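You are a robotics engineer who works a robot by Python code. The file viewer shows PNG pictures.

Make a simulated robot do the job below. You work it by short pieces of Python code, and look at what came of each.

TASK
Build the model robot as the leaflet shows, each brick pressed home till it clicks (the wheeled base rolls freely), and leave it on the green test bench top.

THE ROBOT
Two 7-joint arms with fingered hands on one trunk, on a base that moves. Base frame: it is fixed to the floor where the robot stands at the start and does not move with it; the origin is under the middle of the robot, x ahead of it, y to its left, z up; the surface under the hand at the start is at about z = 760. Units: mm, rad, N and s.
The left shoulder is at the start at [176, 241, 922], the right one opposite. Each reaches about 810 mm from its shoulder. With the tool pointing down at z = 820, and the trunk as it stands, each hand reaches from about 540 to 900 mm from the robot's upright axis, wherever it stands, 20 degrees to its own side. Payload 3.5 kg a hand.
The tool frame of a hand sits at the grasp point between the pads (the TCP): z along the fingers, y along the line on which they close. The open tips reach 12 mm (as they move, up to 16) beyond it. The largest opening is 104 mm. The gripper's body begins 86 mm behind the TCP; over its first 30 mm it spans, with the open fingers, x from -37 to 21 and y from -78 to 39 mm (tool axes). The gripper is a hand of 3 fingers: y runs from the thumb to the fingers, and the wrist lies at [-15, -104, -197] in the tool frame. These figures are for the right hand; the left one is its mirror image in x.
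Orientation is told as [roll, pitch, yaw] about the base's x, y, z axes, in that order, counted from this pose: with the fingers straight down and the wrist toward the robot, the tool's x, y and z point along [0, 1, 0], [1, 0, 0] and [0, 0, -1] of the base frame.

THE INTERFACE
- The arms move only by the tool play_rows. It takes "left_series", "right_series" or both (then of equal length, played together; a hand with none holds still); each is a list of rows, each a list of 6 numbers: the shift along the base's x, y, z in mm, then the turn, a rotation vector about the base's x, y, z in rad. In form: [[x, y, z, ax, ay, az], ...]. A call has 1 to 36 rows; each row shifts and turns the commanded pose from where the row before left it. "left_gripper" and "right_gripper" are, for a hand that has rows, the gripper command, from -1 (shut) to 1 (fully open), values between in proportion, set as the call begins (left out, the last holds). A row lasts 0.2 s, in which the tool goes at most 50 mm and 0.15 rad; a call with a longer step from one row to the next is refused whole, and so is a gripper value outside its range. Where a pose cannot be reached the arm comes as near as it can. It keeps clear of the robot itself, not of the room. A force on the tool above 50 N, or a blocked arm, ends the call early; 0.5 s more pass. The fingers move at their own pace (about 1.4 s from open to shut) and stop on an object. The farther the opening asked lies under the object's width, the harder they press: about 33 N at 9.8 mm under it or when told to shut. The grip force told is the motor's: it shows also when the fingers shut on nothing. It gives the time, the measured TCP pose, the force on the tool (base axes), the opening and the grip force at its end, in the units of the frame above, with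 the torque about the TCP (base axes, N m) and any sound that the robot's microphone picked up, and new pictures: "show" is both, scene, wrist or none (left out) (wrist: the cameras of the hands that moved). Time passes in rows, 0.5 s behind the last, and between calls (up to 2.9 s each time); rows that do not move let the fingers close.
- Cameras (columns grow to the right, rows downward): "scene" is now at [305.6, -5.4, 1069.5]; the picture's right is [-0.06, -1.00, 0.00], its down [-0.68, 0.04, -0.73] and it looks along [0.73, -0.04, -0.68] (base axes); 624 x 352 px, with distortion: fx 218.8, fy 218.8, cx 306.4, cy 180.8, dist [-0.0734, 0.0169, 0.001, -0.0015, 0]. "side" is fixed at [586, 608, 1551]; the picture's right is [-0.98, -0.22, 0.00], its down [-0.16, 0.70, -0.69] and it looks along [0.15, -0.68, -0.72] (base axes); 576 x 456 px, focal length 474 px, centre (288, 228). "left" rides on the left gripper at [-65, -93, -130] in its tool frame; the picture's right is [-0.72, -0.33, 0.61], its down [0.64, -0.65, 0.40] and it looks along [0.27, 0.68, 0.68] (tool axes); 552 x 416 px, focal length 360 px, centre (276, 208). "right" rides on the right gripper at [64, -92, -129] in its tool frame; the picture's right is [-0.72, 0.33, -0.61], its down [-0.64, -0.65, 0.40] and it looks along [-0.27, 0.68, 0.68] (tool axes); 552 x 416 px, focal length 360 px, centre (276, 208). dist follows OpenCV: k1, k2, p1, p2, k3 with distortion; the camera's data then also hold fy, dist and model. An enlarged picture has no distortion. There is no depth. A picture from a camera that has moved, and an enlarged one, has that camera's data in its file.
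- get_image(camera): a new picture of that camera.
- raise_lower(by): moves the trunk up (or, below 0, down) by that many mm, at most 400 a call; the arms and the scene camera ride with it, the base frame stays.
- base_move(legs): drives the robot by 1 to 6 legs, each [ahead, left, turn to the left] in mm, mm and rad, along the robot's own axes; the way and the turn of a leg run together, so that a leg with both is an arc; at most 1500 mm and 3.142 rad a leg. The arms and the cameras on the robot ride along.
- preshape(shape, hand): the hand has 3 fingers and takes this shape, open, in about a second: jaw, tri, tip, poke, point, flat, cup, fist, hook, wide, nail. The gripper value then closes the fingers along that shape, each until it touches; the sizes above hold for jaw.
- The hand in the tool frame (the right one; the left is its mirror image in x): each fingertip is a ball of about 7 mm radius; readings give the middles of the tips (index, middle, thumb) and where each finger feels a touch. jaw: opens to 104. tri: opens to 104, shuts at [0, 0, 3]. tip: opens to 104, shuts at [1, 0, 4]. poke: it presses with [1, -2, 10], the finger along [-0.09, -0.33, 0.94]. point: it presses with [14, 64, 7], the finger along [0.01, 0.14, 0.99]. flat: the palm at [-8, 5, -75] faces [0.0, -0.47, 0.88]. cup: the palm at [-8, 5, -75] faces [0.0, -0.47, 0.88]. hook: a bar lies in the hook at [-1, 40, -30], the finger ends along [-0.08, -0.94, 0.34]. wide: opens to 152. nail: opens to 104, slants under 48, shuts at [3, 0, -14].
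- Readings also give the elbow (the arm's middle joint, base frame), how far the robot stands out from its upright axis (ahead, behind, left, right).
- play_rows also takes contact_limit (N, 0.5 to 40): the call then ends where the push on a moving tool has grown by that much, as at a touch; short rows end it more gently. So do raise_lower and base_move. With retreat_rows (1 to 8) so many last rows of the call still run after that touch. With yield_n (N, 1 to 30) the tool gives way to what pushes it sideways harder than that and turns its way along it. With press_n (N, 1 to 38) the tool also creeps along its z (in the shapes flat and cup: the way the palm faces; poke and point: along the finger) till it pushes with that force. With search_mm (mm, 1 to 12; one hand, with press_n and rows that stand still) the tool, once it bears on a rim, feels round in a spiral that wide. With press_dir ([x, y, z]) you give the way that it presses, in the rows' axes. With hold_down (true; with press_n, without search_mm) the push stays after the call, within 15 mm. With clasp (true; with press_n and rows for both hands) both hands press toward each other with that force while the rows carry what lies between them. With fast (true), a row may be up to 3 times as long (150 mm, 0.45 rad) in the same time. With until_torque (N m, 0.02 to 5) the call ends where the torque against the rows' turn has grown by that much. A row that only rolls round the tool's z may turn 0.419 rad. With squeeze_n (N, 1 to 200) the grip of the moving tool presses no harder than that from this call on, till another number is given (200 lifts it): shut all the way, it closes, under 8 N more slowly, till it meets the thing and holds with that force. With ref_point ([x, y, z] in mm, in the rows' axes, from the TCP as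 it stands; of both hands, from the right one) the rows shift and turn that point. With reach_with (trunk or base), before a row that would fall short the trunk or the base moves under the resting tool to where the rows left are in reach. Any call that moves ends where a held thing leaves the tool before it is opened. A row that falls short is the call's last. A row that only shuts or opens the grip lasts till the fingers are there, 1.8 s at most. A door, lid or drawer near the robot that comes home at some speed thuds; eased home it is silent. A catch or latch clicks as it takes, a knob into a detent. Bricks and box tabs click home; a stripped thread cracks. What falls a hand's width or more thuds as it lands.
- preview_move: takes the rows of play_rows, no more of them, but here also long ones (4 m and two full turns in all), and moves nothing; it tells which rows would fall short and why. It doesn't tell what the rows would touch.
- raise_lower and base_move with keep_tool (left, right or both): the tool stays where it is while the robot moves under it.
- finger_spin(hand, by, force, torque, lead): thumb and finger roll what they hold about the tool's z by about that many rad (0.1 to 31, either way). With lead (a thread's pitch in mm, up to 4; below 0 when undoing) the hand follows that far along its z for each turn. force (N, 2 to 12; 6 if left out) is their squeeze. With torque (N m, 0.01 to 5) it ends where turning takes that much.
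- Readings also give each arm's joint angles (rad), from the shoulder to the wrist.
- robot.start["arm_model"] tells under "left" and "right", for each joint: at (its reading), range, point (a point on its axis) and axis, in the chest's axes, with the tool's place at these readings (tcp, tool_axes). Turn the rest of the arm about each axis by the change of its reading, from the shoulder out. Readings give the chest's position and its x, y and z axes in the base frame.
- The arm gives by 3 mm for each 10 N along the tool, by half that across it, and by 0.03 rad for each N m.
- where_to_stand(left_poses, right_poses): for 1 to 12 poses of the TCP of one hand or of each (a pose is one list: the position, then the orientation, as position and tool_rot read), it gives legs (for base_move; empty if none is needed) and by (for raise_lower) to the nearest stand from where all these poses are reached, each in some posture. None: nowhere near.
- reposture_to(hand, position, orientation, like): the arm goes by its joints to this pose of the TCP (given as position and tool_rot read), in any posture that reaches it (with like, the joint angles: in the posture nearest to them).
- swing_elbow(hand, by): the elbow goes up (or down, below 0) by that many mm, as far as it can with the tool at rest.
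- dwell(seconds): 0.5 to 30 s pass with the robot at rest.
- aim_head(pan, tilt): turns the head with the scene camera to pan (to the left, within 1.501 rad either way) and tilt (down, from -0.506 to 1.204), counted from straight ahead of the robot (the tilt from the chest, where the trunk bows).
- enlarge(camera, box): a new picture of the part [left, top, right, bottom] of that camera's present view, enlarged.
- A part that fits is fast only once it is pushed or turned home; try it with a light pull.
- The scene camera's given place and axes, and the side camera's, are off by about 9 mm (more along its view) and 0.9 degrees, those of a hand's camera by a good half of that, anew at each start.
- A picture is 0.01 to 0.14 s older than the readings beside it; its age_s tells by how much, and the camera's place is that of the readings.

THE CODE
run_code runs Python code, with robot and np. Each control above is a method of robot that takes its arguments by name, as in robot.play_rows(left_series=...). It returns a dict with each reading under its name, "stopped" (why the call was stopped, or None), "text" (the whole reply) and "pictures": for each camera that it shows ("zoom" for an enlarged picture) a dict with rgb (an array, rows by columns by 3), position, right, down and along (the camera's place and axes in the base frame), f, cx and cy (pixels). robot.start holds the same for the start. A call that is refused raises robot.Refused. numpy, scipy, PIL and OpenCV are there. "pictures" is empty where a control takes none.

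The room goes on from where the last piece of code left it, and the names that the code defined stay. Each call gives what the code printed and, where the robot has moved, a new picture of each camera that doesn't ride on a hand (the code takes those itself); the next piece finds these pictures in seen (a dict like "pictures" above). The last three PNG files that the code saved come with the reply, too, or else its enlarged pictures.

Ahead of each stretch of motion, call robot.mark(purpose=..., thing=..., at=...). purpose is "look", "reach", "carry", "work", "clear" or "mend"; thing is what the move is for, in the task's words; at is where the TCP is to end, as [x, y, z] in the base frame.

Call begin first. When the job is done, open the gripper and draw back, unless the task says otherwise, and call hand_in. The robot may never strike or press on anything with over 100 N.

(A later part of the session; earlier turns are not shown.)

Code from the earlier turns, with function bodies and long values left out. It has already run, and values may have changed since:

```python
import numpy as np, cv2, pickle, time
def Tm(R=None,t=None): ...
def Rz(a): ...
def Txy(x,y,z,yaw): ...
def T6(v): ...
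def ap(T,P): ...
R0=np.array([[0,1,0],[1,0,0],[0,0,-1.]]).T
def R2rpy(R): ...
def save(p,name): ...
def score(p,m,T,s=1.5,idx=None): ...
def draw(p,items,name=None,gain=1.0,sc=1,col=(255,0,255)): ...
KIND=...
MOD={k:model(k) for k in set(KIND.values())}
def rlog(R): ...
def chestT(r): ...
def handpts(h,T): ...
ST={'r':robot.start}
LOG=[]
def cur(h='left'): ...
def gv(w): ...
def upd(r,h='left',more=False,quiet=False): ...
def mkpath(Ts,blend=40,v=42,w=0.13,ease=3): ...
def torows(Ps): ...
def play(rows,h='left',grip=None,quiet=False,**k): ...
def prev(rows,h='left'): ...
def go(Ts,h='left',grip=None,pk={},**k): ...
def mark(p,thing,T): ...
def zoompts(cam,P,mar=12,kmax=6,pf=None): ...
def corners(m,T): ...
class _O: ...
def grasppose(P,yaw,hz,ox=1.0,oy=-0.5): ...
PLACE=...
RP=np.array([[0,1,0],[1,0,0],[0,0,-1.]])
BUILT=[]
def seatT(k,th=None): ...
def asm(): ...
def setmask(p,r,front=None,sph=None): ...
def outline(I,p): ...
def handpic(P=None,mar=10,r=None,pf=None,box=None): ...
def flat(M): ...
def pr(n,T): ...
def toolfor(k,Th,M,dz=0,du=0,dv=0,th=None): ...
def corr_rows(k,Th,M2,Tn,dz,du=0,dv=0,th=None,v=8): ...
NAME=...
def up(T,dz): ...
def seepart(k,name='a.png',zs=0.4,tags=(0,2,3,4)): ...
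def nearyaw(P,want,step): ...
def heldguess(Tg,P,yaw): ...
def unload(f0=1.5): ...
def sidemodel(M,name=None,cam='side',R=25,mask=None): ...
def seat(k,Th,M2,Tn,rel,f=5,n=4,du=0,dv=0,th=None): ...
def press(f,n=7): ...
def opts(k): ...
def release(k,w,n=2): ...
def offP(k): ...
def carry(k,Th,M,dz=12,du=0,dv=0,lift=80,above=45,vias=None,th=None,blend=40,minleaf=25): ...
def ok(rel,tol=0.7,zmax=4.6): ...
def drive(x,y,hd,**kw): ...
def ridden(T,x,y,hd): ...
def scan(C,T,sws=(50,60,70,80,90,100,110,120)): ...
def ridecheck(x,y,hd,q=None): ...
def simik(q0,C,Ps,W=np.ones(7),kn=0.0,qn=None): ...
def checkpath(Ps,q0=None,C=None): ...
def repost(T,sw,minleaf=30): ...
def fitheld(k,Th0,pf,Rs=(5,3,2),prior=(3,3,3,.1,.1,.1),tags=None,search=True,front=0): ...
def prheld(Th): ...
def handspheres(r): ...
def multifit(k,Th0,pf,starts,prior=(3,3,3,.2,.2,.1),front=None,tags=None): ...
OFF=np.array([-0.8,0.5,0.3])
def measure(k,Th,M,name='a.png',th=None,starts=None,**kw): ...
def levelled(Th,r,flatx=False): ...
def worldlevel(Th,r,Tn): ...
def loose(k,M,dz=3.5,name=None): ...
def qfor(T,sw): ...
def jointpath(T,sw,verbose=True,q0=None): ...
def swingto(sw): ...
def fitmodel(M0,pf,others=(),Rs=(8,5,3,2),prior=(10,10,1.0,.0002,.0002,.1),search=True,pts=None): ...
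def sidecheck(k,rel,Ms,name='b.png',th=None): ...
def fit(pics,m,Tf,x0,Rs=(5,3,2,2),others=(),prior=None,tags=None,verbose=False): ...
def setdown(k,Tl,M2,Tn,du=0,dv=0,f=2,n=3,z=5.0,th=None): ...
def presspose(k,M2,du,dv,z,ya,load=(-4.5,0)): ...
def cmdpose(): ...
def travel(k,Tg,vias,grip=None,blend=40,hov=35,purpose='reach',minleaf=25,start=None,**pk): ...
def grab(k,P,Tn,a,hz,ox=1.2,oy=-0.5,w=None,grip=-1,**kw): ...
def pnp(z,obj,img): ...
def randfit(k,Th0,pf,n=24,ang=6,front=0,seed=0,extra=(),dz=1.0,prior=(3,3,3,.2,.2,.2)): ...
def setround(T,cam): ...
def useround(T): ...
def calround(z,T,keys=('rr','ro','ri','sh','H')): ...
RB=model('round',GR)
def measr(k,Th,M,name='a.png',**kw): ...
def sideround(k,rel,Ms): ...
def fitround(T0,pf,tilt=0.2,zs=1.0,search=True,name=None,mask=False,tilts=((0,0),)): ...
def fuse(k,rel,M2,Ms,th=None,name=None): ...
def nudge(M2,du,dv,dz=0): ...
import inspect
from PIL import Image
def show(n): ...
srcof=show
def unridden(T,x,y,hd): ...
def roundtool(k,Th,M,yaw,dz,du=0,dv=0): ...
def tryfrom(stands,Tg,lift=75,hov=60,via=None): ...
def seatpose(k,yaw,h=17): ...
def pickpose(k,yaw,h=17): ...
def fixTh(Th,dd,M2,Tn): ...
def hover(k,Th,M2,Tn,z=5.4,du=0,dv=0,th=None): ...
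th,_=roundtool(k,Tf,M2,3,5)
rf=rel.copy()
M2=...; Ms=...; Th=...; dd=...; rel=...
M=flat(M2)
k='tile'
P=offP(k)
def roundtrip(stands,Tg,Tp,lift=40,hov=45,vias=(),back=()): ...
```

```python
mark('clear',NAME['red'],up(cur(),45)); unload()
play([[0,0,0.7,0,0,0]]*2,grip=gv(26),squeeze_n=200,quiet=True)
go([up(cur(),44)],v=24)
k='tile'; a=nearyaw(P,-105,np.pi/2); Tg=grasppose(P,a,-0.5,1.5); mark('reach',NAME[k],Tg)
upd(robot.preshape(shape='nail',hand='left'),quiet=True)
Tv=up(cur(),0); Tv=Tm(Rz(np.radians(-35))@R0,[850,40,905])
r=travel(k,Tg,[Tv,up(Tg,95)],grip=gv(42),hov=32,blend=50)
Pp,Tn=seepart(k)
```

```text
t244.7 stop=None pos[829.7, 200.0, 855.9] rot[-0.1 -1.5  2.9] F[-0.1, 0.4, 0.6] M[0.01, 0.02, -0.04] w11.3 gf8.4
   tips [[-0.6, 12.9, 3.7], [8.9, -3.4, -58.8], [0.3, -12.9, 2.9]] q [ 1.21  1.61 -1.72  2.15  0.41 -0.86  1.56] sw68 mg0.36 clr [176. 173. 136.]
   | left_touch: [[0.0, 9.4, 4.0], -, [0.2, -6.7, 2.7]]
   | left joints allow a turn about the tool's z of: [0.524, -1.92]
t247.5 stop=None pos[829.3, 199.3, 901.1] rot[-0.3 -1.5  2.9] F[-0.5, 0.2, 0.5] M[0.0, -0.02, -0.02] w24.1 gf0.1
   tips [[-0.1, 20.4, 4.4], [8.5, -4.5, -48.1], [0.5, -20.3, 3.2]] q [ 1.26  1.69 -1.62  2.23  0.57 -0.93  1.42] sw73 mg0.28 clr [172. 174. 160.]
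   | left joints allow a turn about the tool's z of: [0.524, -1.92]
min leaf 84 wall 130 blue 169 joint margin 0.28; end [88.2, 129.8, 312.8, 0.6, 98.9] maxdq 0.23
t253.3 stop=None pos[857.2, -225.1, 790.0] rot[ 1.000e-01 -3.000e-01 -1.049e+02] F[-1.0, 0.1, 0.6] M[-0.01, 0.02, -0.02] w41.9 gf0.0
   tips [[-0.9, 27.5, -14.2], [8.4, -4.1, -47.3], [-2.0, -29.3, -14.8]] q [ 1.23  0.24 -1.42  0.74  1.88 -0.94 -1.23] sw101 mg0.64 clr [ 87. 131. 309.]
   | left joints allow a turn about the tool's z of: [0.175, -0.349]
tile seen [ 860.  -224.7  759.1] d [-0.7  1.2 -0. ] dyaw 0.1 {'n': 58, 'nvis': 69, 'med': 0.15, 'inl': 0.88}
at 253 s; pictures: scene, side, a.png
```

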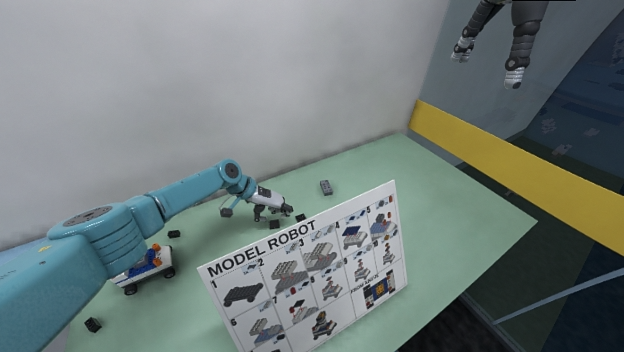

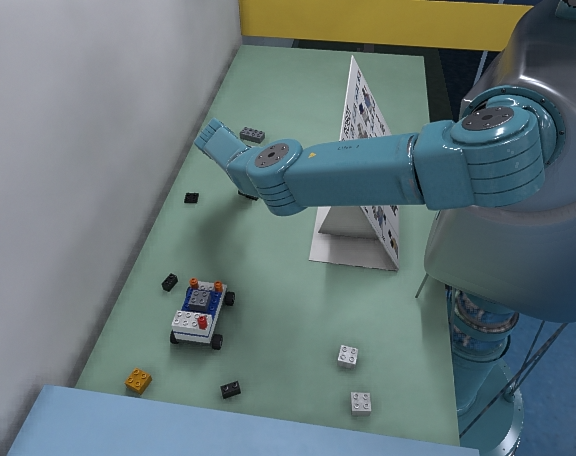

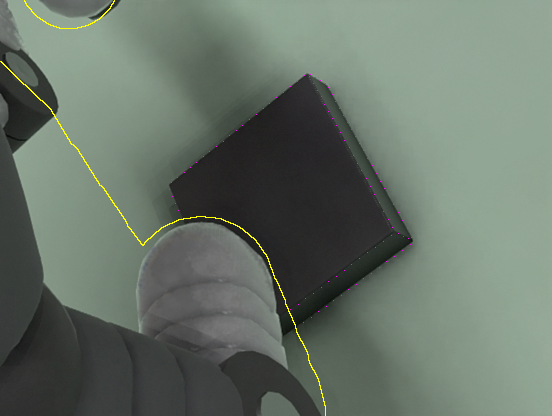

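```python
for e in LOG:
    if e.get('left_shape')=='nail' and e['t']<250: print(e['t'],e['left_position'],'w',e['left_grip_width'],'gf',e['left_finger_force'],'F',e['left_force'],'tips',e['left_fingertips'][0],e['left_fingertips'][2],'touch',e.get('left_touch'))
Ms=sidemodel(M,name='b.png')
```

```text
76.7 [811.7, -402.1, 786.6] w 92.9 gf 0.0 F [0.3, 0.6, 0.0] tips [-0.4, 55.4, 3.1] [-1.5, -55.2, 2.7] touch None
78.5 [810.9, -399.7, 778.9] w 42.4 gf 0.0 F [0.3, 0.4, -0.7] tips [-0.5, 26.7, -14.1] [-1.1, -29.4, -14.8] touch None
79.3 [811.1, -401.1, 758.4] w 41.8 gf 0.0 F [-0.1, -0.6, -0.8] tips [-1.2, 27.2, -14.2] [-1.1, -29.4, -14.8] touch None
80.2 [812.0, -400.4, 755.1] w 41.8 gf 0.2 F [0.0, -0.4, 0.4] tips [-1.2, 27.2, -14.2] [-1.1, -29.4, -14.8] touch None
82.5 [812.2, -400.4, 755.6] w 26.1 gf 5.5 F [0.2, 0.6, 2.7] tips [-2.2, 20.2, -14.3] [-2.4, -22.1, -14.8] touch [[1.1, 14.4, -9.1], None, [0.7, -16.8, -9.2]]
83.5 [809.4, -400.4, 775.8] w 25.4 gf 5.6 F [-0.2, 0.1, 0.3] tips [-1.9, 20.1, -14.5] [-1.9, -22.2, -14.3] touch [[1.1, 14.7, -7.1], None, [0.5, -17.5, -6.8]]
88.2 [857.3, 194.7, 821.9] w 25.3 gf 5.4 F [-0.2, -0.9, 0.1] tips [-2.3, 20.0, -12.7] [-2.1, -22.0, -14.0] touch [[2.6, 15.0, -8.7], None, [2.2, -17.1, -7.1]]
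89.1 [858.9, 193.8, 816.5] w 25.3 gf 6.0 F [0.3, 0.2, 0.1] tips [-2.3, 20.0, -12.7] [-2.1, -22.0, -14.0] touch [[1.4, 14.7, -7.6], None, [1.7, -16.5, -6.9]]
90.2 [855.9, 193.7, 812.5] w 25.4 gf 5.7 F [-0.5, 0.0, 2.7] tips [-2.3, 20.0, -12.7] [-0.8, -22.3, -14.7] touch [[2.5, 15.5, -8.0], None, [2.4, -15.2, -7.7]]
91.7 [856.0, 193.4, 836.5] w 41.4 gf 0.1 F [0.2, -0.8, 0.8] tips [-0.5, 27.7, -13.9] [-0.5, -29.7, -14.8] touch None
97.4 [858.9, 195.3, 829.6] w 2.1 gf 0.0 F [0.0, 0.1, 0.5] tips [-3.3, 8.7, -12.6] [-3.1, -8.8, -14.6] touch None
98.9 [859.1, 196.6, 817.5] w 4.3 gf 0.0 F [-0.8, 0.3, 6.6] tips [-3.9, 8.4, -15.2] [-2.3, -9.1, -15.9] touch [[-6.4, 10.6, -8.4], None, [-5.1, -8.0, -7.9]]
100.9 [860.7, 195.1, 812.4] w 7.0 gf 6.1 F [0.8, 0.3, 33.0] tips [-5.3, 4.0, -18.6] [-2.9, -7.2, -19.1] touch [[-5.9, 5.4, -12.4], None, [-4.4, -6.7, -12.6]]
102.4 [863.0, 195.3, 809.2] w 7.4 gf 5.8 F [-1.5, -0.8, 37.9] tips [-5.3, 4.0, -18.6] [-2.9, -7.2, -19.1] touch [[-5.9, 4.9, -13.5], None, [-6.1, -6.7, -13.6]]
103.7 [857.6, 197.1, 821.6] w 2.7 gf 0.1 F [-1.5, -0.2, 0.9] tips [-2.3, 8.7, -14.7] [-2.4, -8.8, -15.2] touch None
105.5 [879.6, 68.6, 904.8] w 62.1 gf 0.0 F [0.3, -0.6, -0.3] tips [0.1, 37.8, -3.2] [-0.5, -39.6, -3.4] touch None
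107.4 [916.2, -159.0, 924.3] w 58.3 gf 0.1 F [0.0, 0.0, 1.3] tips [-0.2, 35.8, -5.8] [-0.2, -37.2, -6.7] touch None
109.8 [916.2, -158.9, 924.3] w 58.3 gf 0.0 F [-0.2, 0.4, 0.7] tips [-0.2, 35.8, -5.8] [-0.2, -37.2, -6.7] touch None
112.0 [935.0, -362.1, 787.3] w 58.3 gf 0.0 F [-0.4, 0.1, 0.7] tips [-0.2, 35.8, -5.8] [-0.2, -37.2, -6.7] touch None
112.7 [931.9, -359.7, 767.2] w 58.3 gf 0.0 F [-0.1, -0.2, -0.9] tips [-0.2, 35.8, -5.8] [-0.2, -37.2, -6.7] touch None
113.6 [931.9, -359.5, 762.9] w 58.3 gf 0.0 F [-0.4, 0.3, 3.3] tips [0.6, 36.7, -5.7] [-0.2, -37.2, -6.7] touch [[-0.1, 31.8, -3.2], None, [1.2, -31.8, -2.7]]
114.7 [931.8, -359.9, 762.5] w 57.0 gf 5.3 F [0.6, 1.0, 6.3] tips [-0.5, 34.9, -7.0] [-0.6, -35.7, -7.8] touch [[0.2, 32.3, -4.1], None, [-0.5, -32.8, -3.7]]
116.8 [930.7, -359.0, 781.1] w 56.6 gf 6.5 F [-0.6, 1.2, -0.3] tips [-0.2, 33.6, -7.1] [0.0, -35.1, -8.3] touch [[4.7, 32.2, -1.2], None, [3.4, -32.8, 0.1]]
118.8 [930.7, -359.2, 781.1] w 56.6 gf 6.5 F [-0.1, -1.0, 0.1] tips [-0.2, 33.6, -7.1] [0.0, -35.1, -8.3] touch [[4.4, 31.7, -1.1], None, [2.6, -32.4, -0.5]]
120.4 [907.4, -345.2, 851.2] w 56.6 gf 7.5 F [0.1, -0.2, 0.0] tips [-0.2, 33.6, -7.1] [0.0, -35.1, -8.3] touch [[3.8, 32.4, -0.3], None, [4.6, -31.3, -0.5]]
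122.2 [908.9, 19.9, 851.6] w 56.6 gf 7.6 F [-1.4, 0.7, -0.5] tips [0.0, 33.5, -6.7] [-0.4, -35.4, -8.1] touch [[3.7, 32.5, -2.1], None, [2.3, -31.2, 0.8]]
124.1 [861.8, 144.4, 829.4] w 57.0 gf 6.9 F [-0.2, -0.8, 0.3] tips [0.0, 33.5, -6.7] [-0.6, -34.7, -8.4] touch [[5.4, 31.6, -1.4], None, [3.0, -31.6, 1.1]]
125.7 [860.6, 144.1, 819.9] w 56.6 gf 7.4 F [-0.4, 0.7, 2.0] tips [0.2, 32.9, -8.1] [-0.8, -35.3, -7.8] touch [[2.6, 30.7, -0.7], None, [1.8, -31.3, 0.1]]
127.0 [859.7, 144.5, 835.1] w 63.4 gf 0.0 F [-0.6, -0.9, 0.2] tips [0.1, 38.6, -2.8] [-0.5, -38.5, -2.9] touch None
128.3 [860.6, 127.8, 824.9] w 32.9 gf 0.1 F [0.0, 0.4, 0.4] tips [-2.1, 22.3, -13.4] [-1.3, -25.5, -15.1] touch None
130.0 [861.5, 128.9, 825.2] w 4.8 gf 0.0 F [0.0, -0.1, 1.1] tips [-3.3, 7.5, -15.0] [-2.6, -9.8, -16.3] touch None
132.3 [867.0, 124.1, 812.3] w 5.5 gf 9.8 F [0.0, -0.2, 33.2] tips [-5.2, 5.8, -18.5] [-2.7, -6.1, -19.4] touch [[-1.0, 21.9, -11.8], None, [-3.8, -4.5, -12.2]]
133.5 [860.4, 131.1, 823.0] w 3.2 gf 0.0 F [0.0, -0.6, -0.4] tips [-3.0, 8.5, -14.0] [-2.1, -8.7, -14.9] touch None
134.7 [854.7, 177.2, 822.3] w 3.9 gf 0.1 F [-0.1, -0.3, -0.7] tips [-3.0, 8.5, -14.0] [-2.5, -9.4, -15.1] touch None
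137.0 [859.3, 172.7, 813.9] w 2.5 gf 0.0 F [-4.8, -0.7, 35.7] tips [-3.6, 6.7, -15.1] [-2.3, -7.3, -15.9] touch [[-6.1, 8.9, -7.6], None, [-3.0, -6.3, -9.3]]
138.6 [859.0, 139.1, 823.8] w 4.2 gf 0.0 F [-0.1, -0.4, 0.7] tips [-4.6, 9.1, -14.4] [-4.2, -9.0, -14.8] touch None
140.9 [862.1, 133.1, 813.5] w 4.1 gf 0.0 F [-4.1, 0.2, 40.6] tips [-4.2, 6.8, -15.2] [-1.7, -8.5, -16.2] touch [[-4.0, 7.2, -8.3], None, [0.0, -9.9, -8.9]]
142.0 [859.1, 138.4, 827.4] w 7.7 gf 0.1 F [-0.1, -0.3, 0.4] tips [-2.8, 11.1, -11.8] [-1.7, -11.2, -14.7] touch None
144.9 [791.1, -43.7, 815.4] w 45.8 gf 0.0 F [-0.3, 0.0, 0.1] tips [-1.3, 30.2, -13.4] [-1.2, -30.8, -15.0] touch None
248.4 [829.3, 199.4, 901.1] w 91.8 gf 0.0 F [0.3, 0.3, 0.4] tips [0.4, 57.6, 2.1] [-0.2, -58.7, 2.0] touch None
side M [859.79 145.75 791.3 ] [  0.     0.   -86.56]
{'n': 2520, 'nvis': 2637, 'med': 0.49, 'inl': 0.9}
at 253 s; pictures: b.png
```

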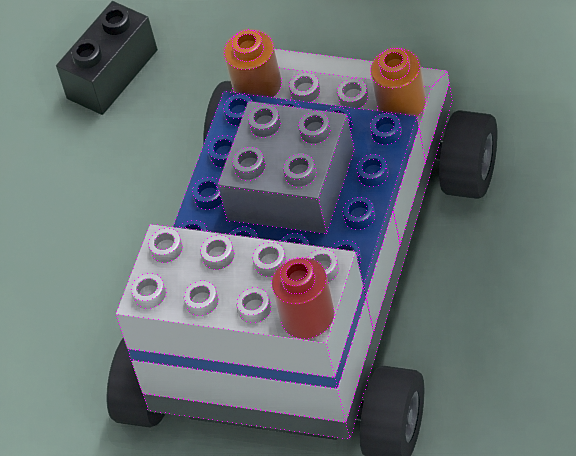

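```python
M=Tm(None,OFF)@Ms
a=nearyaw(Pp,-105,np.pi/2); Tg=grasppose(Pp,a,-1.3,1.5,-1.0); mark('reach',NAME[k],Tg)
play(torows(mkpath([Tn,Tg],v=14,ease=2)))
press(3,4)
r=play([[0]*6]*2,grip=-1,squeeze_n=6,press_n=3,press_dir=[0,0,-1])
Th=heldguess(cur(),Pp,a); prheld(Th)
pf=handpic(); Th,z1,i1=fitheld(k,Th,pf); prheld(Th); print(i1); save(outline(draw(z1,[(MOD['tile'],pf['tool']@Th)],gain=0.6),z1),'a.png')
```

```text
t254.6 stop=None pos[859.4, -224.4, 758.4] rot[ 1.000e-01  3.000e-01 -1.047e+02] F[-0.3, 0.1, 0.7] M[-0.01, 0.03, 0.0] w41.9 gf0.0
   tips [[-0.9, 27.5, -14.2], [8.4, -4.1, -47.3], [-2.0, -29.3, -14.8]] q [ 1.19  0.13 -1.38  0.51  1.89 -0.96 -1.38] sw104 mg0.47 clr [ 54. 130. 323.]
   | left joints allow a turn about the tool's z of: [0.0, -0.349]
t255.6 stop=None pos[859.5, -224.7, 753.4] rot[ 1.000e-01  3.000e-01 -1.048e+02] F[0.2, 0.9, 0.7] M[-0.01, -0.01, -0.02] w41.8 gf0.1
   tips [[-0.9, 27.5, -14.2], [8.4, -4.1, -47.3], [-2.0, -29.3, -14.8]] q [ 1.18  0.11 -1.36  0.46  1.9  -0.96 -1.42] sw105 mg0.42 clr [ 47. 130. 327.]
   | left_mean force: [0.17, -0.19, 0.05]
   | left_touch: [[-4.6, 24.3, -5.8], -, -]
   | left joints allow a turn about the tool's z of: [0.0, -0.349]
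t257.4 stop=None pos[860.0, -224.6, 754.6] rot[ 1.000e-01  3.000e-01 -1.047e+02] F[-0.9, 1.9, 3.1] M[0.01, 0.02, 0.02] w26.9 gf6.2
   tips [[-3.0, 19.5, -14.2], [7.7, -4.0, -55.2], [-2.1, -22.1, -14.3]] q [ 1.18  0.09 -1.36  0.42  1.9  -0.97 -1.44] sw105 mg0.39 clr [ 43. 130. 330.]
   | left_mean force: [-0.13, 0.99, 3.82]
   | left_touch: [[-0.5, 14.8, -9.8], -, [0.1, -17.1, -9.5]]
   | left joints allow a turn about the tool's z of: [0.0, -0.349]
held: tool xyz [ 0.01  0.12 -4.53] yaw -0.09 tilt about tool x -0.34, tool y -0.11
held: tool xyz [-0.68 -0.59 -5.83] yaw -0.36 tilt about tool x 0.10, tool y -0.38
{'n': 75, 'nvis': 79, 'med': 0.28440660341016505, 'inl': 0.9066666666666666}
at 257 s; pictures: scene, side, a.png
```

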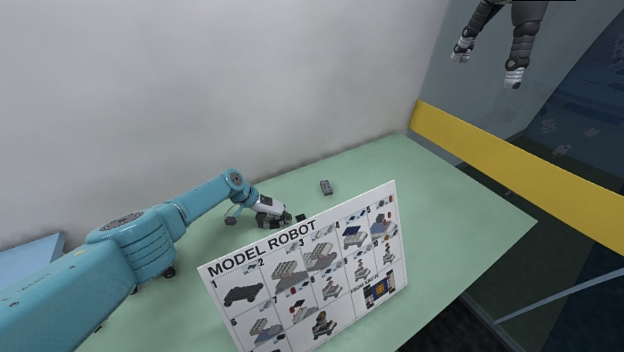

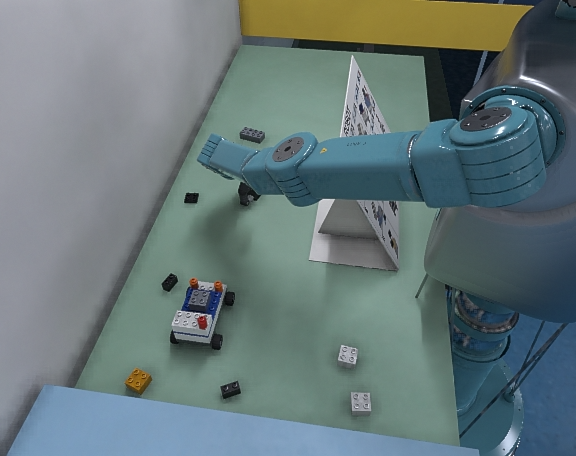

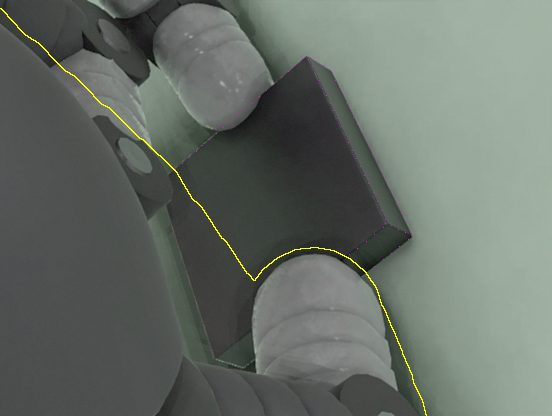

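```python
def thfor(k,Th,M,yaw):
    best=None
    for t in (0,np.pi/2,np.pi,-np.pi/2):
        T=toolfor(k,Th,M,0,th=t); e=abs((R2rpy(T[:3,:3])[2]-np.radians(yaw)+np.pi)%(2*np.pi)-np.pi)
        if best is None or e<best[0]: best=(e,t)
    return best[1]
def vertical(Th):
    """the same hold, taken as level (so that the tool stays upright)"""
    D=np.linalg.inv(Tm(RP))@Th; yw=np.arctan2(D[1,0],D[0,0]); return Tm(RP@Rz(yw),Th[:3,3])
th=thfor(k,Th,M,-87); Tg=toolfor(k,vertical(Th),M,11,th=th); print(th,Tg[:3,3],np.degrees(R2rpy(Tg[:3,:3])))
T1=up(cur(),19); Ps=mkpath([T1,up(T1,105),up(Tg,45),Tg],blend=40,v=38)
rows=[[0,0,5,0,0,0],[0,0,6,0,0,0],[0,0,8,0,0,0]]+torows(Ps); print(checkpath([cur()]+Ps),prev(rows),len(rows))
mark('carry',NAME[k],toolfor(k,Th,M,0,th=th)); r=play(rows)
Th,M2,Tn,rel=measure(k,Th,M,th=th,starts=[(0,0,0),(1.5,0,0),(0,0,5),(0,0,-5),(0,0,10),(0,0,-10),(1.5,0,5),(1.5,0,-5)])
```

```text
0 [872.80161533 194.58480578 841.56792281] [  0.           0.         -86.20750259]
min leaf 67 wall 121 blue 98 joint margin 0.56; end [270.3, 121.4, 97.9, 0.6, 75.4] maxdq 0.14 every row is in reach 20
t261.8 stop=None pos[873.1, 193.8, 837.9] rot[  0.2  -0.1 -86.2] F[0.0, 0.7, -0.3] M[-0.01, 0.0, -0.01] w26.1 gf6.0
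   tips [[-3.0, 19.5, -14.2], [9.3, -2.0, -58.0], [-2.1, -22.1, -14.3]] q [ 1.03  1.33 -1.34  1.29  2.26 -0.98 -1.53] sw75 mg0.60 clr [271. 123.  97.]
   | left_touch: [[0.4, 14.3, -9.8], -, [0.0, -15.9, -8.9]]
   | left joints allow a turn about the tool's z of: [1.92, -0.524]
held: tool xyz [-0.61 -1.84 -6.51] yaw -0.11 tilt about tool x 1.40, tool y 8.66
M [858.14 145.67 792.33] [  0.    -0.   -86.44]
fits {'n': 69, 'nvis': 71, 'med': 0.19, 'inl': 0.9} {'n': 1712, 'nvis': 1904, 'med': 0.44, 'inl': 0.87}
part rel. seat (u,v,z) [0.1  1.25 7.78] [8.81 1.29 0.37]
at 262 s; pictures: scene, side, a.png
```

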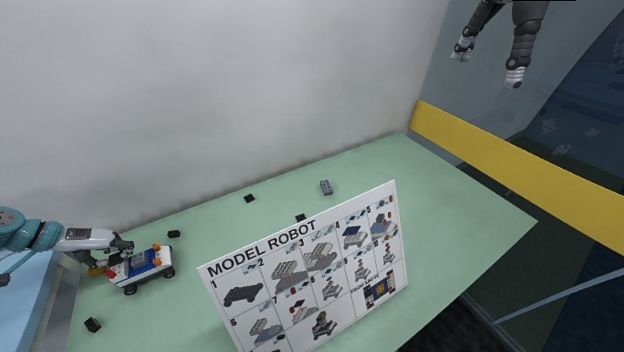

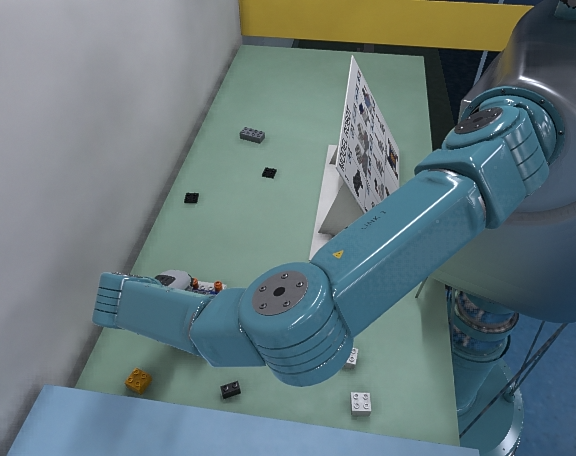

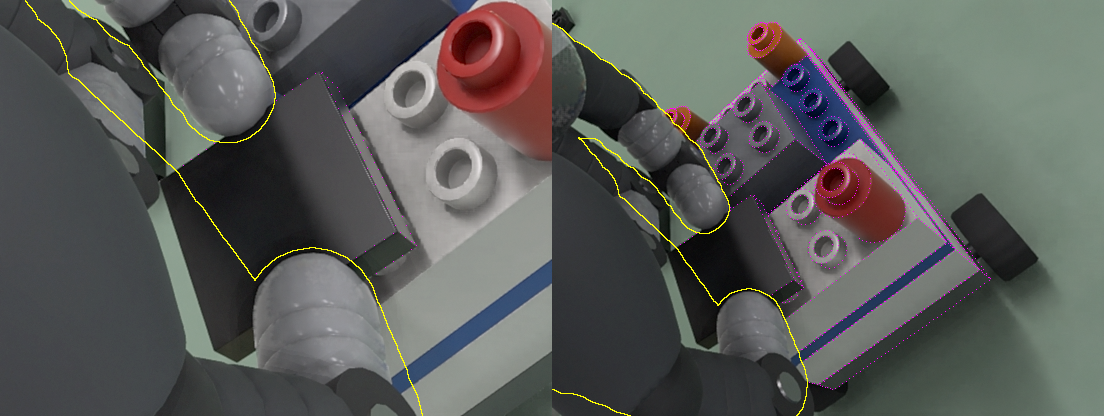

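```python
s_=inspect.getsource(fuse).replace('def fuse(k,rel,M2,Ms,th=None,name=None)','def fuse2(k,rel,M2,Ms,th=None,name=None,cam="scene")').replace("zoompts('side'","zoompts(cam")
exec(s_)
Mh=sidemodel(M,cam='scene',name=None)
dd,miss,Mh=fuse2(k,rel,M2,Mh,th=th,name='b.png')
z=zoompts('scene',ap(Mh,asm()['P'][::20]),mar=3); Image.fromarray(z['rgb']).resize((1248,704),Image.LANCZOS).save('c.png')
```

```text
side M [858.83 146.23 791.6 ] [  0.     0.   -86.62]
{'n': 2431, 'nvis': 2692, 'med': 0.3, 'inl': 0.89}
fused: depth change 1.47 miss 0.04 -> [0.94 1.82 6.72] side fits 0.89 0.6 102
at 262 s; pictures: b.png, c.png
```

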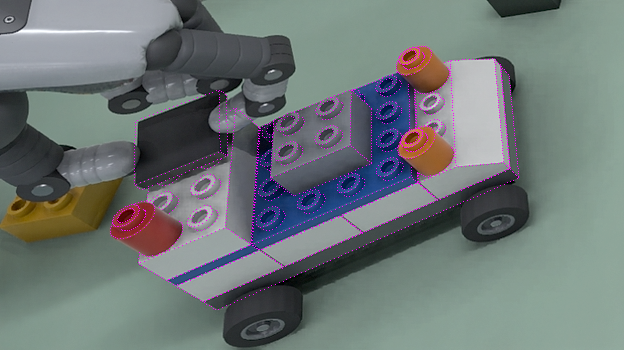

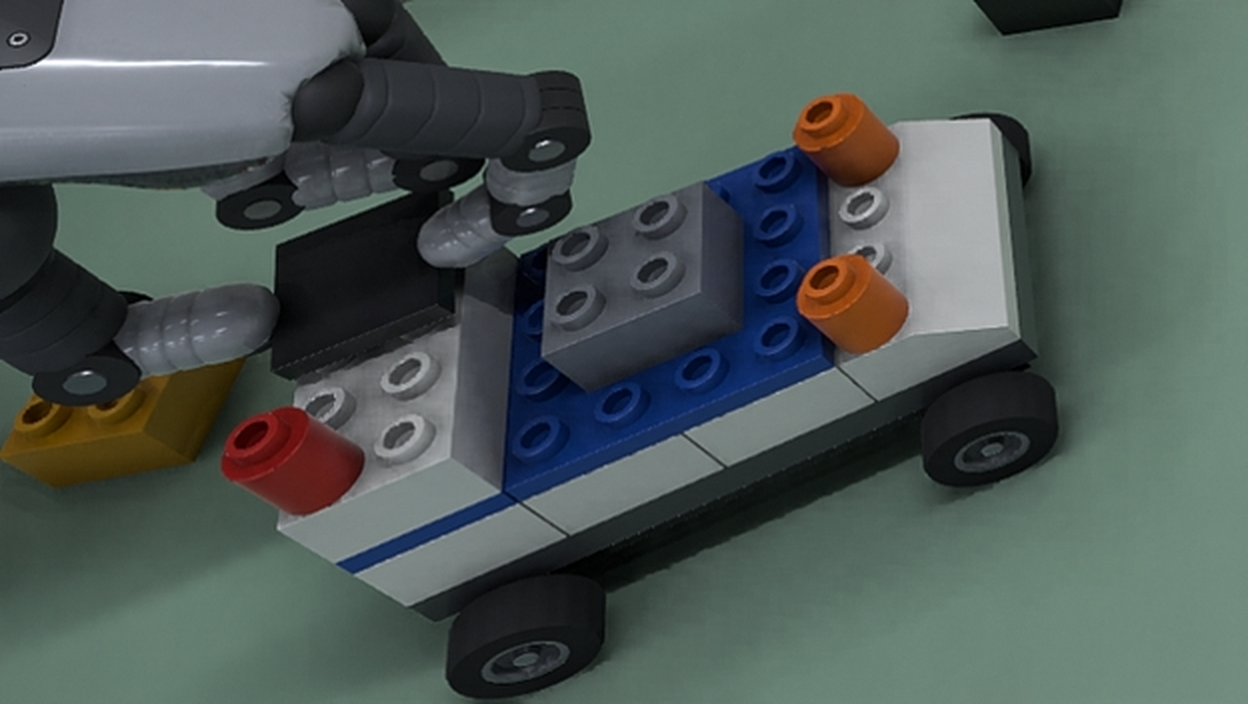

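```python
Tf=fixTh(Th,dd,M2,Tn); Tl=worldlevel(Tf,ST['r'],Tn)
pr('levelled rel',np.linalg.inv(M2@Tm(None,PLACE[k]))@Tn@Tl)
Tl=vertical(Tl)
Tg=toolfor(k,Tl,M2,6.0,th=th); d=np.r_[(Tg-Tn)[:3,3],rlog(Tg[:3,:3]@Tn[:3,:3].T)]; print(d.round(3))
mark('carry',NAME[k],toolfor(k,Tl,M2,3.6,th=th))
r=play([np.r_[d[:2],0,0,0,d[5]],[0,0,d[2],0,0,0],[0]*6,[0]*6,[0]*6],press_n=2,press_dir=[0,0,-1])
Th,M2,Tn,rel=measure(k,Tl,M2,th=th,starts=[(0,0,0),(1.5,0,0),(0,0,4),(0,0,8),(1.5,0,4)])
dd,miss,Mh=fuse2(k,rel,M2,Mh,th=th,name='b.png')
```

```text
levelled rel [0.94 1.22 6.8 ] [-0.01  1.29  0.15]
[-1.297  0.87  -0.806  0.002  0.003 -0.003]
t263.0 stop=None pos[871.2, 193.1, 835.1] rot[  0.2   0.  -86.2] F[0.2, 0.2, 2.5] M[0.02, -0.01, 0.02] w26.4 gf5.7
   tips [[-3.0, 19.5, -14.2], [9.3, -2.0, -58.0], [-2.1, -22.1, -14.3]] q [ 1.03  1.33 -1.34  1.3   2.26 -0.97 -1.54] sw75 mg0.60 clr [271. 124.  96.]
   | left_mean force: [0.24, -0.01, 1.86]
   | left_touch: [[0.3, 15.0, -10.1], -, [0.8, -16.1, -8.7]]
   | left joints allow a turn about the tool's z of: [1.92, -0.524]
held: tool xyz [-1.82 -2.05 -7.12] yaw -1.07 tilt about tool x -0.04, tool y -4.85
M [857.92 145.55 792.59] [  0.    -0.   -86.49]
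fits {'n': 58, 'nvis': 70, 'med': 0.19, 'inl': 0.84} {'n': 1633, 'nvis': 1829, 'med': 0.45, 'inl': 0.86}
part rel. seat (u,v,z) [-0.48 -1.27  6.05] [-4.67 -0.13 -0.81]
fused: depth change -0.18 miss 0.59 -> [-0.58 -1.34  6.18] side fits 0.9 0.61 84
at 263 s; pictures: scene, side, a.png, b.png
```

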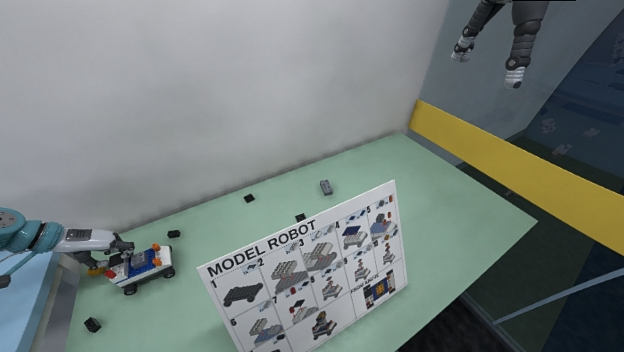

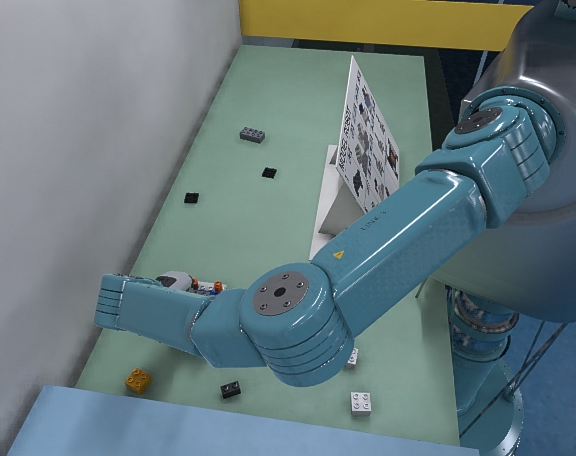

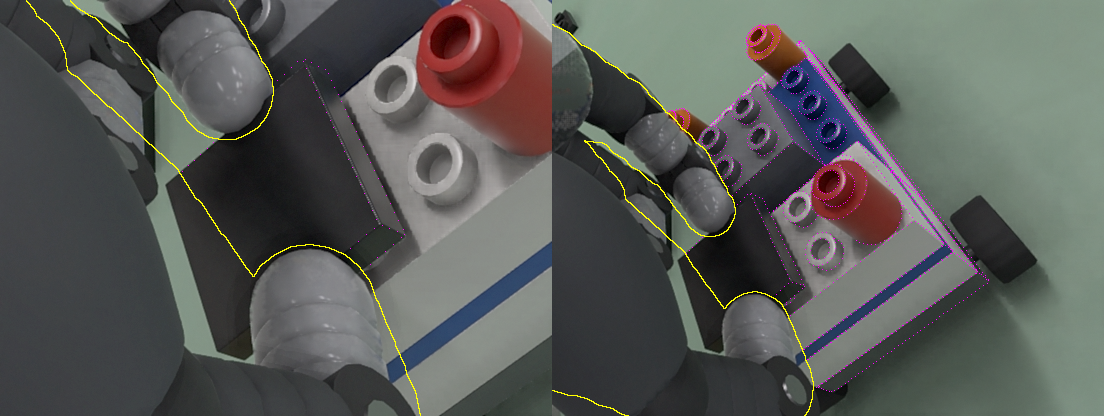

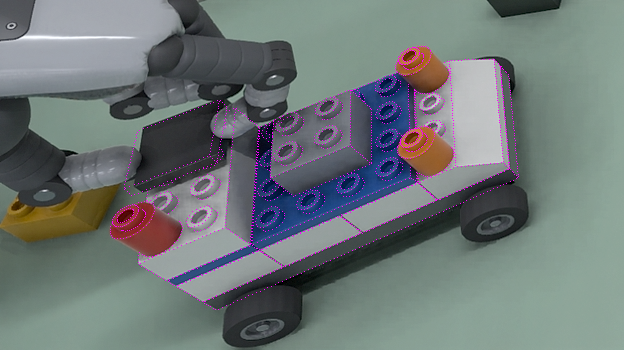

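```python
for n in ['cT','proj','fit','setmask','settool','handspheres','visible','score','meas','edges','match']: srcof(n)
```

```text
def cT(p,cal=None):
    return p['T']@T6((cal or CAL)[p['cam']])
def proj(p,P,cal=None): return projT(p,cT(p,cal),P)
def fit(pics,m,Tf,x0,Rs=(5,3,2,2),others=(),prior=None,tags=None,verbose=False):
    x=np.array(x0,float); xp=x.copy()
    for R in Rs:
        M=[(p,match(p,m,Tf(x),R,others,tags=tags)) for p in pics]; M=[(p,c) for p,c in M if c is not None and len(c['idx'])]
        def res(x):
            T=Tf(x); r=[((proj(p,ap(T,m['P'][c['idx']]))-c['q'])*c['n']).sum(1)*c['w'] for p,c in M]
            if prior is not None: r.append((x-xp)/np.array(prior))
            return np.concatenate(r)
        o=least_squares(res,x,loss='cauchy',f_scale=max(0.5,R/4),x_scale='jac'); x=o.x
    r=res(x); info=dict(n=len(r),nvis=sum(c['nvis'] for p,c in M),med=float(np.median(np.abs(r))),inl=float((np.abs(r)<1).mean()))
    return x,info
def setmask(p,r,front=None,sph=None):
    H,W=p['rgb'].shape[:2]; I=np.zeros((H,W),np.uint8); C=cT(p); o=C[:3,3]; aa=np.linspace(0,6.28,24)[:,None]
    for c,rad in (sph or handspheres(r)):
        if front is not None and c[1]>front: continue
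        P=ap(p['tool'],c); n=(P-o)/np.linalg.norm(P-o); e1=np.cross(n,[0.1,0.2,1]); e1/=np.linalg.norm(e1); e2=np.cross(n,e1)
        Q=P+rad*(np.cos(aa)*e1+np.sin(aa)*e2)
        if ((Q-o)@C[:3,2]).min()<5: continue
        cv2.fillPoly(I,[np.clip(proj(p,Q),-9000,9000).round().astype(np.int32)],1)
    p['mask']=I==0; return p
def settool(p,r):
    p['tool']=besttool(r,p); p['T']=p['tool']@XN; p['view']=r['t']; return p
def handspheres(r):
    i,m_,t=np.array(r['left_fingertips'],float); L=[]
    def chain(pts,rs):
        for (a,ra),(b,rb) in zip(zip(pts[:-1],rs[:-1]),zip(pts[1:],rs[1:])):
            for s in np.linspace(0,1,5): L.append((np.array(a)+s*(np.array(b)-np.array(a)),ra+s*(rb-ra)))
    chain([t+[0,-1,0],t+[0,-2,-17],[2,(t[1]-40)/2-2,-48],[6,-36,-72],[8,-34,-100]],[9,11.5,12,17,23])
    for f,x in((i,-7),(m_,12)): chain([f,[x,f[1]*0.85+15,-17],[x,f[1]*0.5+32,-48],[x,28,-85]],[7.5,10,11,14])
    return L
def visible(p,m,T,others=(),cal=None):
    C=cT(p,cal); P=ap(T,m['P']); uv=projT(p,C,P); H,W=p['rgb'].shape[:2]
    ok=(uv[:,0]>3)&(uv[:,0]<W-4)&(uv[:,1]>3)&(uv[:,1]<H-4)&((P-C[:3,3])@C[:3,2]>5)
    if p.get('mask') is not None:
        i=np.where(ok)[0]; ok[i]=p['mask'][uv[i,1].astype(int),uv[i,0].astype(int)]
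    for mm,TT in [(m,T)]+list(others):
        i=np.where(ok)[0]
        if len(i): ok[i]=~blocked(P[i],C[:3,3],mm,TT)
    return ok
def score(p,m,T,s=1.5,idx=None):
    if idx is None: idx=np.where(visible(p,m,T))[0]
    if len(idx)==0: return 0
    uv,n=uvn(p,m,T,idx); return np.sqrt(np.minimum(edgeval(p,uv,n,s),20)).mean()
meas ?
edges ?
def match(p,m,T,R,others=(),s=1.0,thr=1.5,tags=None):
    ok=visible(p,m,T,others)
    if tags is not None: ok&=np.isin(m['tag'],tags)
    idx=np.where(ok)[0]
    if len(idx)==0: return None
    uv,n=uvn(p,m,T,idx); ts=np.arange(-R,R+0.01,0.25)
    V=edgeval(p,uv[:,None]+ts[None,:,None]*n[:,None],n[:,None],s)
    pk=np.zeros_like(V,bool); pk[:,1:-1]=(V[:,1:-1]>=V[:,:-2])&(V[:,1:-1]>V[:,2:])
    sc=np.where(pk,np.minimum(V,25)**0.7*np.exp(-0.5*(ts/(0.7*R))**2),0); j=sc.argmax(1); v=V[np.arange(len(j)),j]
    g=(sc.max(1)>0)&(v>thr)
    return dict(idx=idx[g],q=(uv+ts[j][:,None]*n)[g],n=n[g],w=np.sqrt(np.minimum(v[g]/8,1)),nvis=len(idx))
at 263 s; pictures: none, as the robot has not moved
```

```python
def tipspheres(r):
    i,m_,t=np.array(r['left_fingertips'],float); L=[]
    for f,sg in((i,1),(t,-1)):
        for s in np.linspace(0,1,6): L.append((f+s*np.array([0,sg*16,-16]),7.5+2.5*s))
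    return L
def twoview(k,rel0,M2,th,cams=('scene',),name='a.png',starts=None,sph=tipspheres,gain=0.5,prior=(3,3,3,.2,.2,.1),Mc=None):
    """the part relative to its seat, from the hand camera and fixed cameras, each tied to the model in its own picture"""
    m=MOD[KIND[k]]; A=asm(); S=M2@Tm(None,PLACE[k]); T0=S@rel0@Txy(0,0,0,th); pf=handpic()
    zh=handpic(corners(m,T0),mar=14,pf=pf); setmask(zh,ST['r'],sph=sph(ST['r'])+[(np.array([8,-34,-100.]),23),(np.array([6,-36,-72.]),17)]); pics=[zh]
    for cam in cams:
        Mx=(Mc or {}).get(cam,M2); z=zoompts(cam,ap(Mx,A['P'][::20]),mar=3); z['tool']=Tm(None,(Mx-M2)[:3,3])@pf['tool']; hp,hr=handpts('left',np.eye(4)); setmask(z,ST['r'],sph=handspheres(ST['r'])+list(zip(hp,hr)))
        x,i1=fit([z],A,lambda v:Mx@Txy(v[0],v[1],0,v[2]),np.zeros(3),Rs=(8,6,3,2),others=[(m,Mx@np.linalg.inv(M2)@T0)]); Mx=Mx@Txy(x[0],x[1],0,x[2])
        z['T']=M2@np.linalg.inv(Mx)@z['T']; z['tool']=pf['tool']; setmask(z,ST['r'],sph=sph(ST['r'])); pics.append(z); print(cam,'model fit',round(i1['inl'],2),i1['n'])
    res=[]
    for st in (starts or [(0,0,0,0,0)]):
        T1=S@Tm(None,st[:3])@rel0@T6(np.radians([0,0,0,st[3],st[4],0]))@Txy(0,0,0,th)
        x,info=fit(pics,m,lambda v:T1@T6(v),np.zeros(6),Rs=(8,5,3,2),prior=prior,others=[(A,M2)]); T=T1@T6(x)
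        res.append((sum(score(p,m,T,1.0) for p in pics),T,info))
    res.sort(key=lambda t:-t[0]); out=None
    for s,T,info in res[:4]:
        rel=np.linalg.inv(S)@T@Txy(0,0,0,-th); pr('  s%.2f inl%.2f n%d'%(s,info['inl'],info['n']),rel); out=out if out is not None else (rel,T)
    if name:
        ims=[draw(p,[(m,out[1])],gain=gain) for p in pics]; H=max(i.shape[0] for i in ims)
        save(np.hstack([np.pad(i,((0,H-i.shape[0]),(0,0),(0,0))) for i in ims]),name)
    return out[0],np.linalg.inv(pf['tool'])@out[1],pf['tool']
rel,Th,Tn=twoview(k,Tm(None,[0,0,4.0]),M2,th,Mc={'scene':Mh},starts=[(u_,v_,z_,a_,0) for u_ in(0,) for v_ in(-1,0,1) for z_ in (0,1.5) for a_ in(-4,0,4)])
prheld(Th)
```

```text
scene model fit 0.89 2352
  s5.72 inl0.95 n171 [ 1.02 -0.    4.05] [-0.68  0.64 -0.42]
  s5.72 inl0.95 n170 [1.03 0.   4.04] [-0.69  0.6  -0.43]
  s5.71 inl0.93 n108 [1.25 0.88 1.9 ] [11.23  1.38 -0.13]
  s5.70 inl0.95 n171 [ 1.03 -0.    4.05] [-0.76  0.66 -0.45]
held: tool xyz [-0.56 -0.54 -5.12] yaw -0.66 tilt about tool x 0.65, tool y -0.86
at 263 s; pictures: a.png
```

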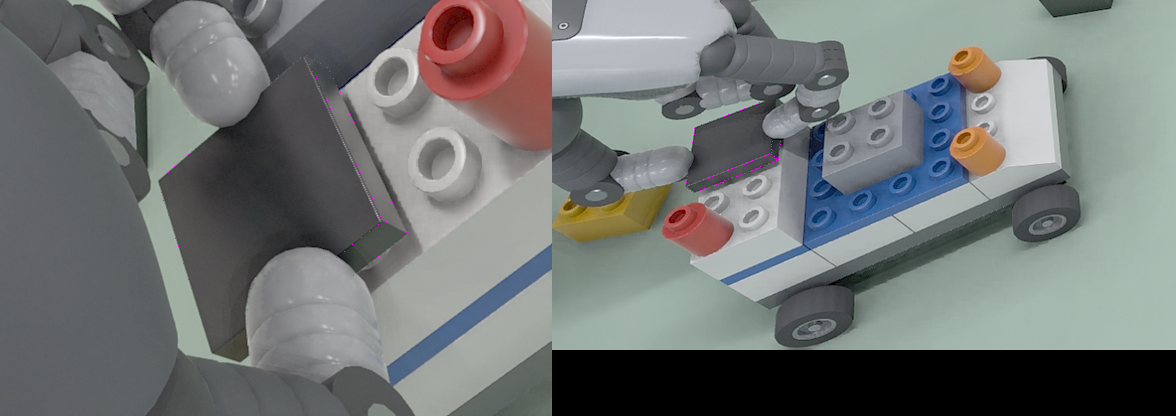

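```python
r=play([nudge(M2,0,0,2.0),nudge(M2,-0.9,0,0)+np.r_[0,0,0,0,0,0.006]],quiet=True)
rel,Th,Tn=twoview(k,Tm(None,[0,0,4.8]),M2:=fitmodel(M2,handpic(),[(MOD['tile'],cur()@Th)])[0],th,Mc={'scene':Mh},starts=[(0,v_,z_,a_,0) for v_ in(-1,0,1) for z_ in (0,1) for a_ in(-2,2)])
prheld(Th); show(r)
```

```text
scene model fit 0.9 2354
  s5.83 inl0.89 n174 [0.8  0.44 5.2 ] [ 4.52  0.1  -0.3 ]
  s5.83 inl0.88 n176 [0.82 0.44 5.18] [ 4.52  0.11 -0.31]
  s5.82 inl0.90 n174 [0.82 0.44 5.19] [ 4.59  0.18 -0.33]
  s5.82 inl0.90 n174 [0.83 0.45 5.17] [ 4.61  0.17 -0.34]
held: tool xyz [-0.28 -0.57 -4.65] yaw -0.56 tilt about tool x 0.08, tool y 4.30
t263.8 stop=None pos[871.6, 194.8, 837.9] rot[  0.2   0.  -86.2] F[-0.7, -0.4, -0.4] M[-0.01, 0.01, -0.01] w26.6 gf5.8
   tips [[-3.0, 19.5, -14.2], [9.3, -2.0, -58.0], [-2.1, -22.1, -14.3]] q [ 1.03  1.34 -1.33  1.3   2.26 -0.98 -1.54] sw75 mg0.60 clr [271. 124.  95.]
   | left_touch: [[-0.3, 14.9, -9.1], -, [0.8, -15.3, -8.8]]
   | left joints allow a turn about the tool's z of: [1.92, -0.524]
at 264 s; pictures: scene, side, a.png
```

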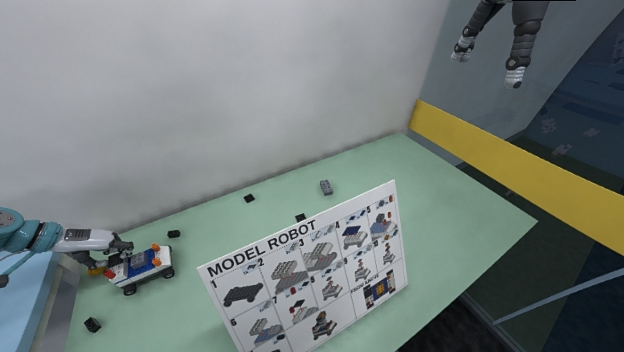

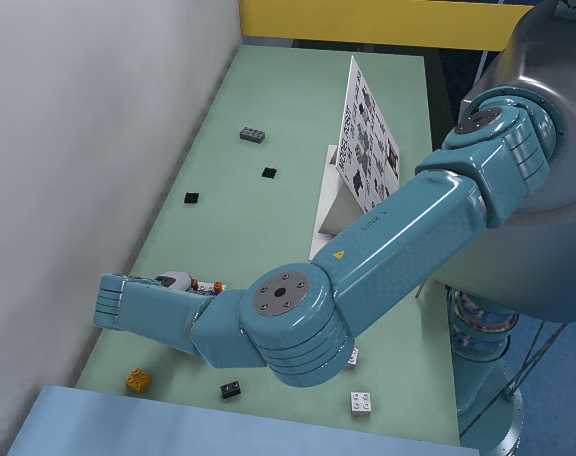

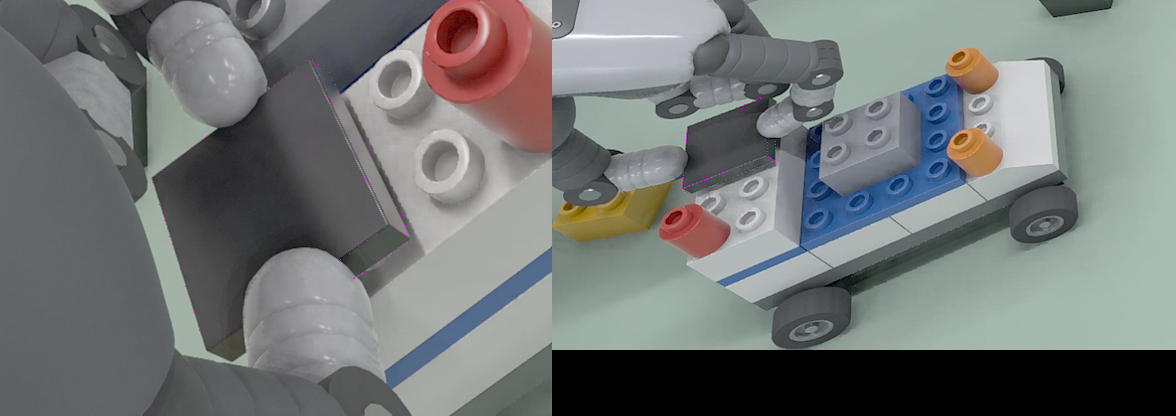

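```python
r=play([nudge(M2,-0.85,-0.1,0),[0]*6],quiet=True); r=press(2,4)
M2=fitmodel(M2,handpic(),[(MOD['tile'],cur()@Th)])[0]; pr('M',M2)
rel,Th,Tn=twoview(k,Tm(None,[0,0,3.6]),M2,th,Mc={'scene':Mh},starts=[(0,v_,z_,a_,0) for v_ in(-1,0,1) for z_ in (0,1) for a_ in(-2,2)])
prheld(Th)
```

```text
t265.3 stop=None pos[870.5, 195.9, 835.2] rot[  0.3   0.  -86.2] F[0.0, -0.1, 2.1] M[0.01, -0.02, -0.04] w26.6 gf6.3
   tips [[-3.0, 19.5, -14.2], [9.3, -2.0, -58.0], [-2.1, -22.1, -14.3]] q [ 1.02  1.33 -1.33  1.29  2.26 -0.98 -1.54] sw75 mg0.60 clr [271. 124.  94.]
   | left_mean force: [-0.2, 0.36, 1.54]
   | left_touch: [[0.2, 15.1, -8.3], -, [-0.3, -15.5, -9.2]]
   | left joints allow a turn about the tool's z of: [1.92, -0.524]
M [857.99 148.14 792.11] [  0.    -0.   -86.47]
scene model fit 0.9 2349
  s5.86 inl0.91 n112 [0.91 1.38 1.89] [11.71  1.58 -0.2 ]
  s5.78 inl0.94 n179 [0.83 0.47 4.04] [-0.34  0.82 -0.46]
  s5.78 inl0.97 n179 [0.84 0.46 4.05] [-0.38  0.87 -0.48]
  s5.78 inl0.96 n179 [0.83 0.46 4.06] [-0.39  0.87 -0.47]
held: tool xyz [ 0.3  -0.53 -2.5 ] yaw -0.78 tilt about tool x 1.49, tool y 11.53
at 265 s; pictures: scene, side, a.png
```

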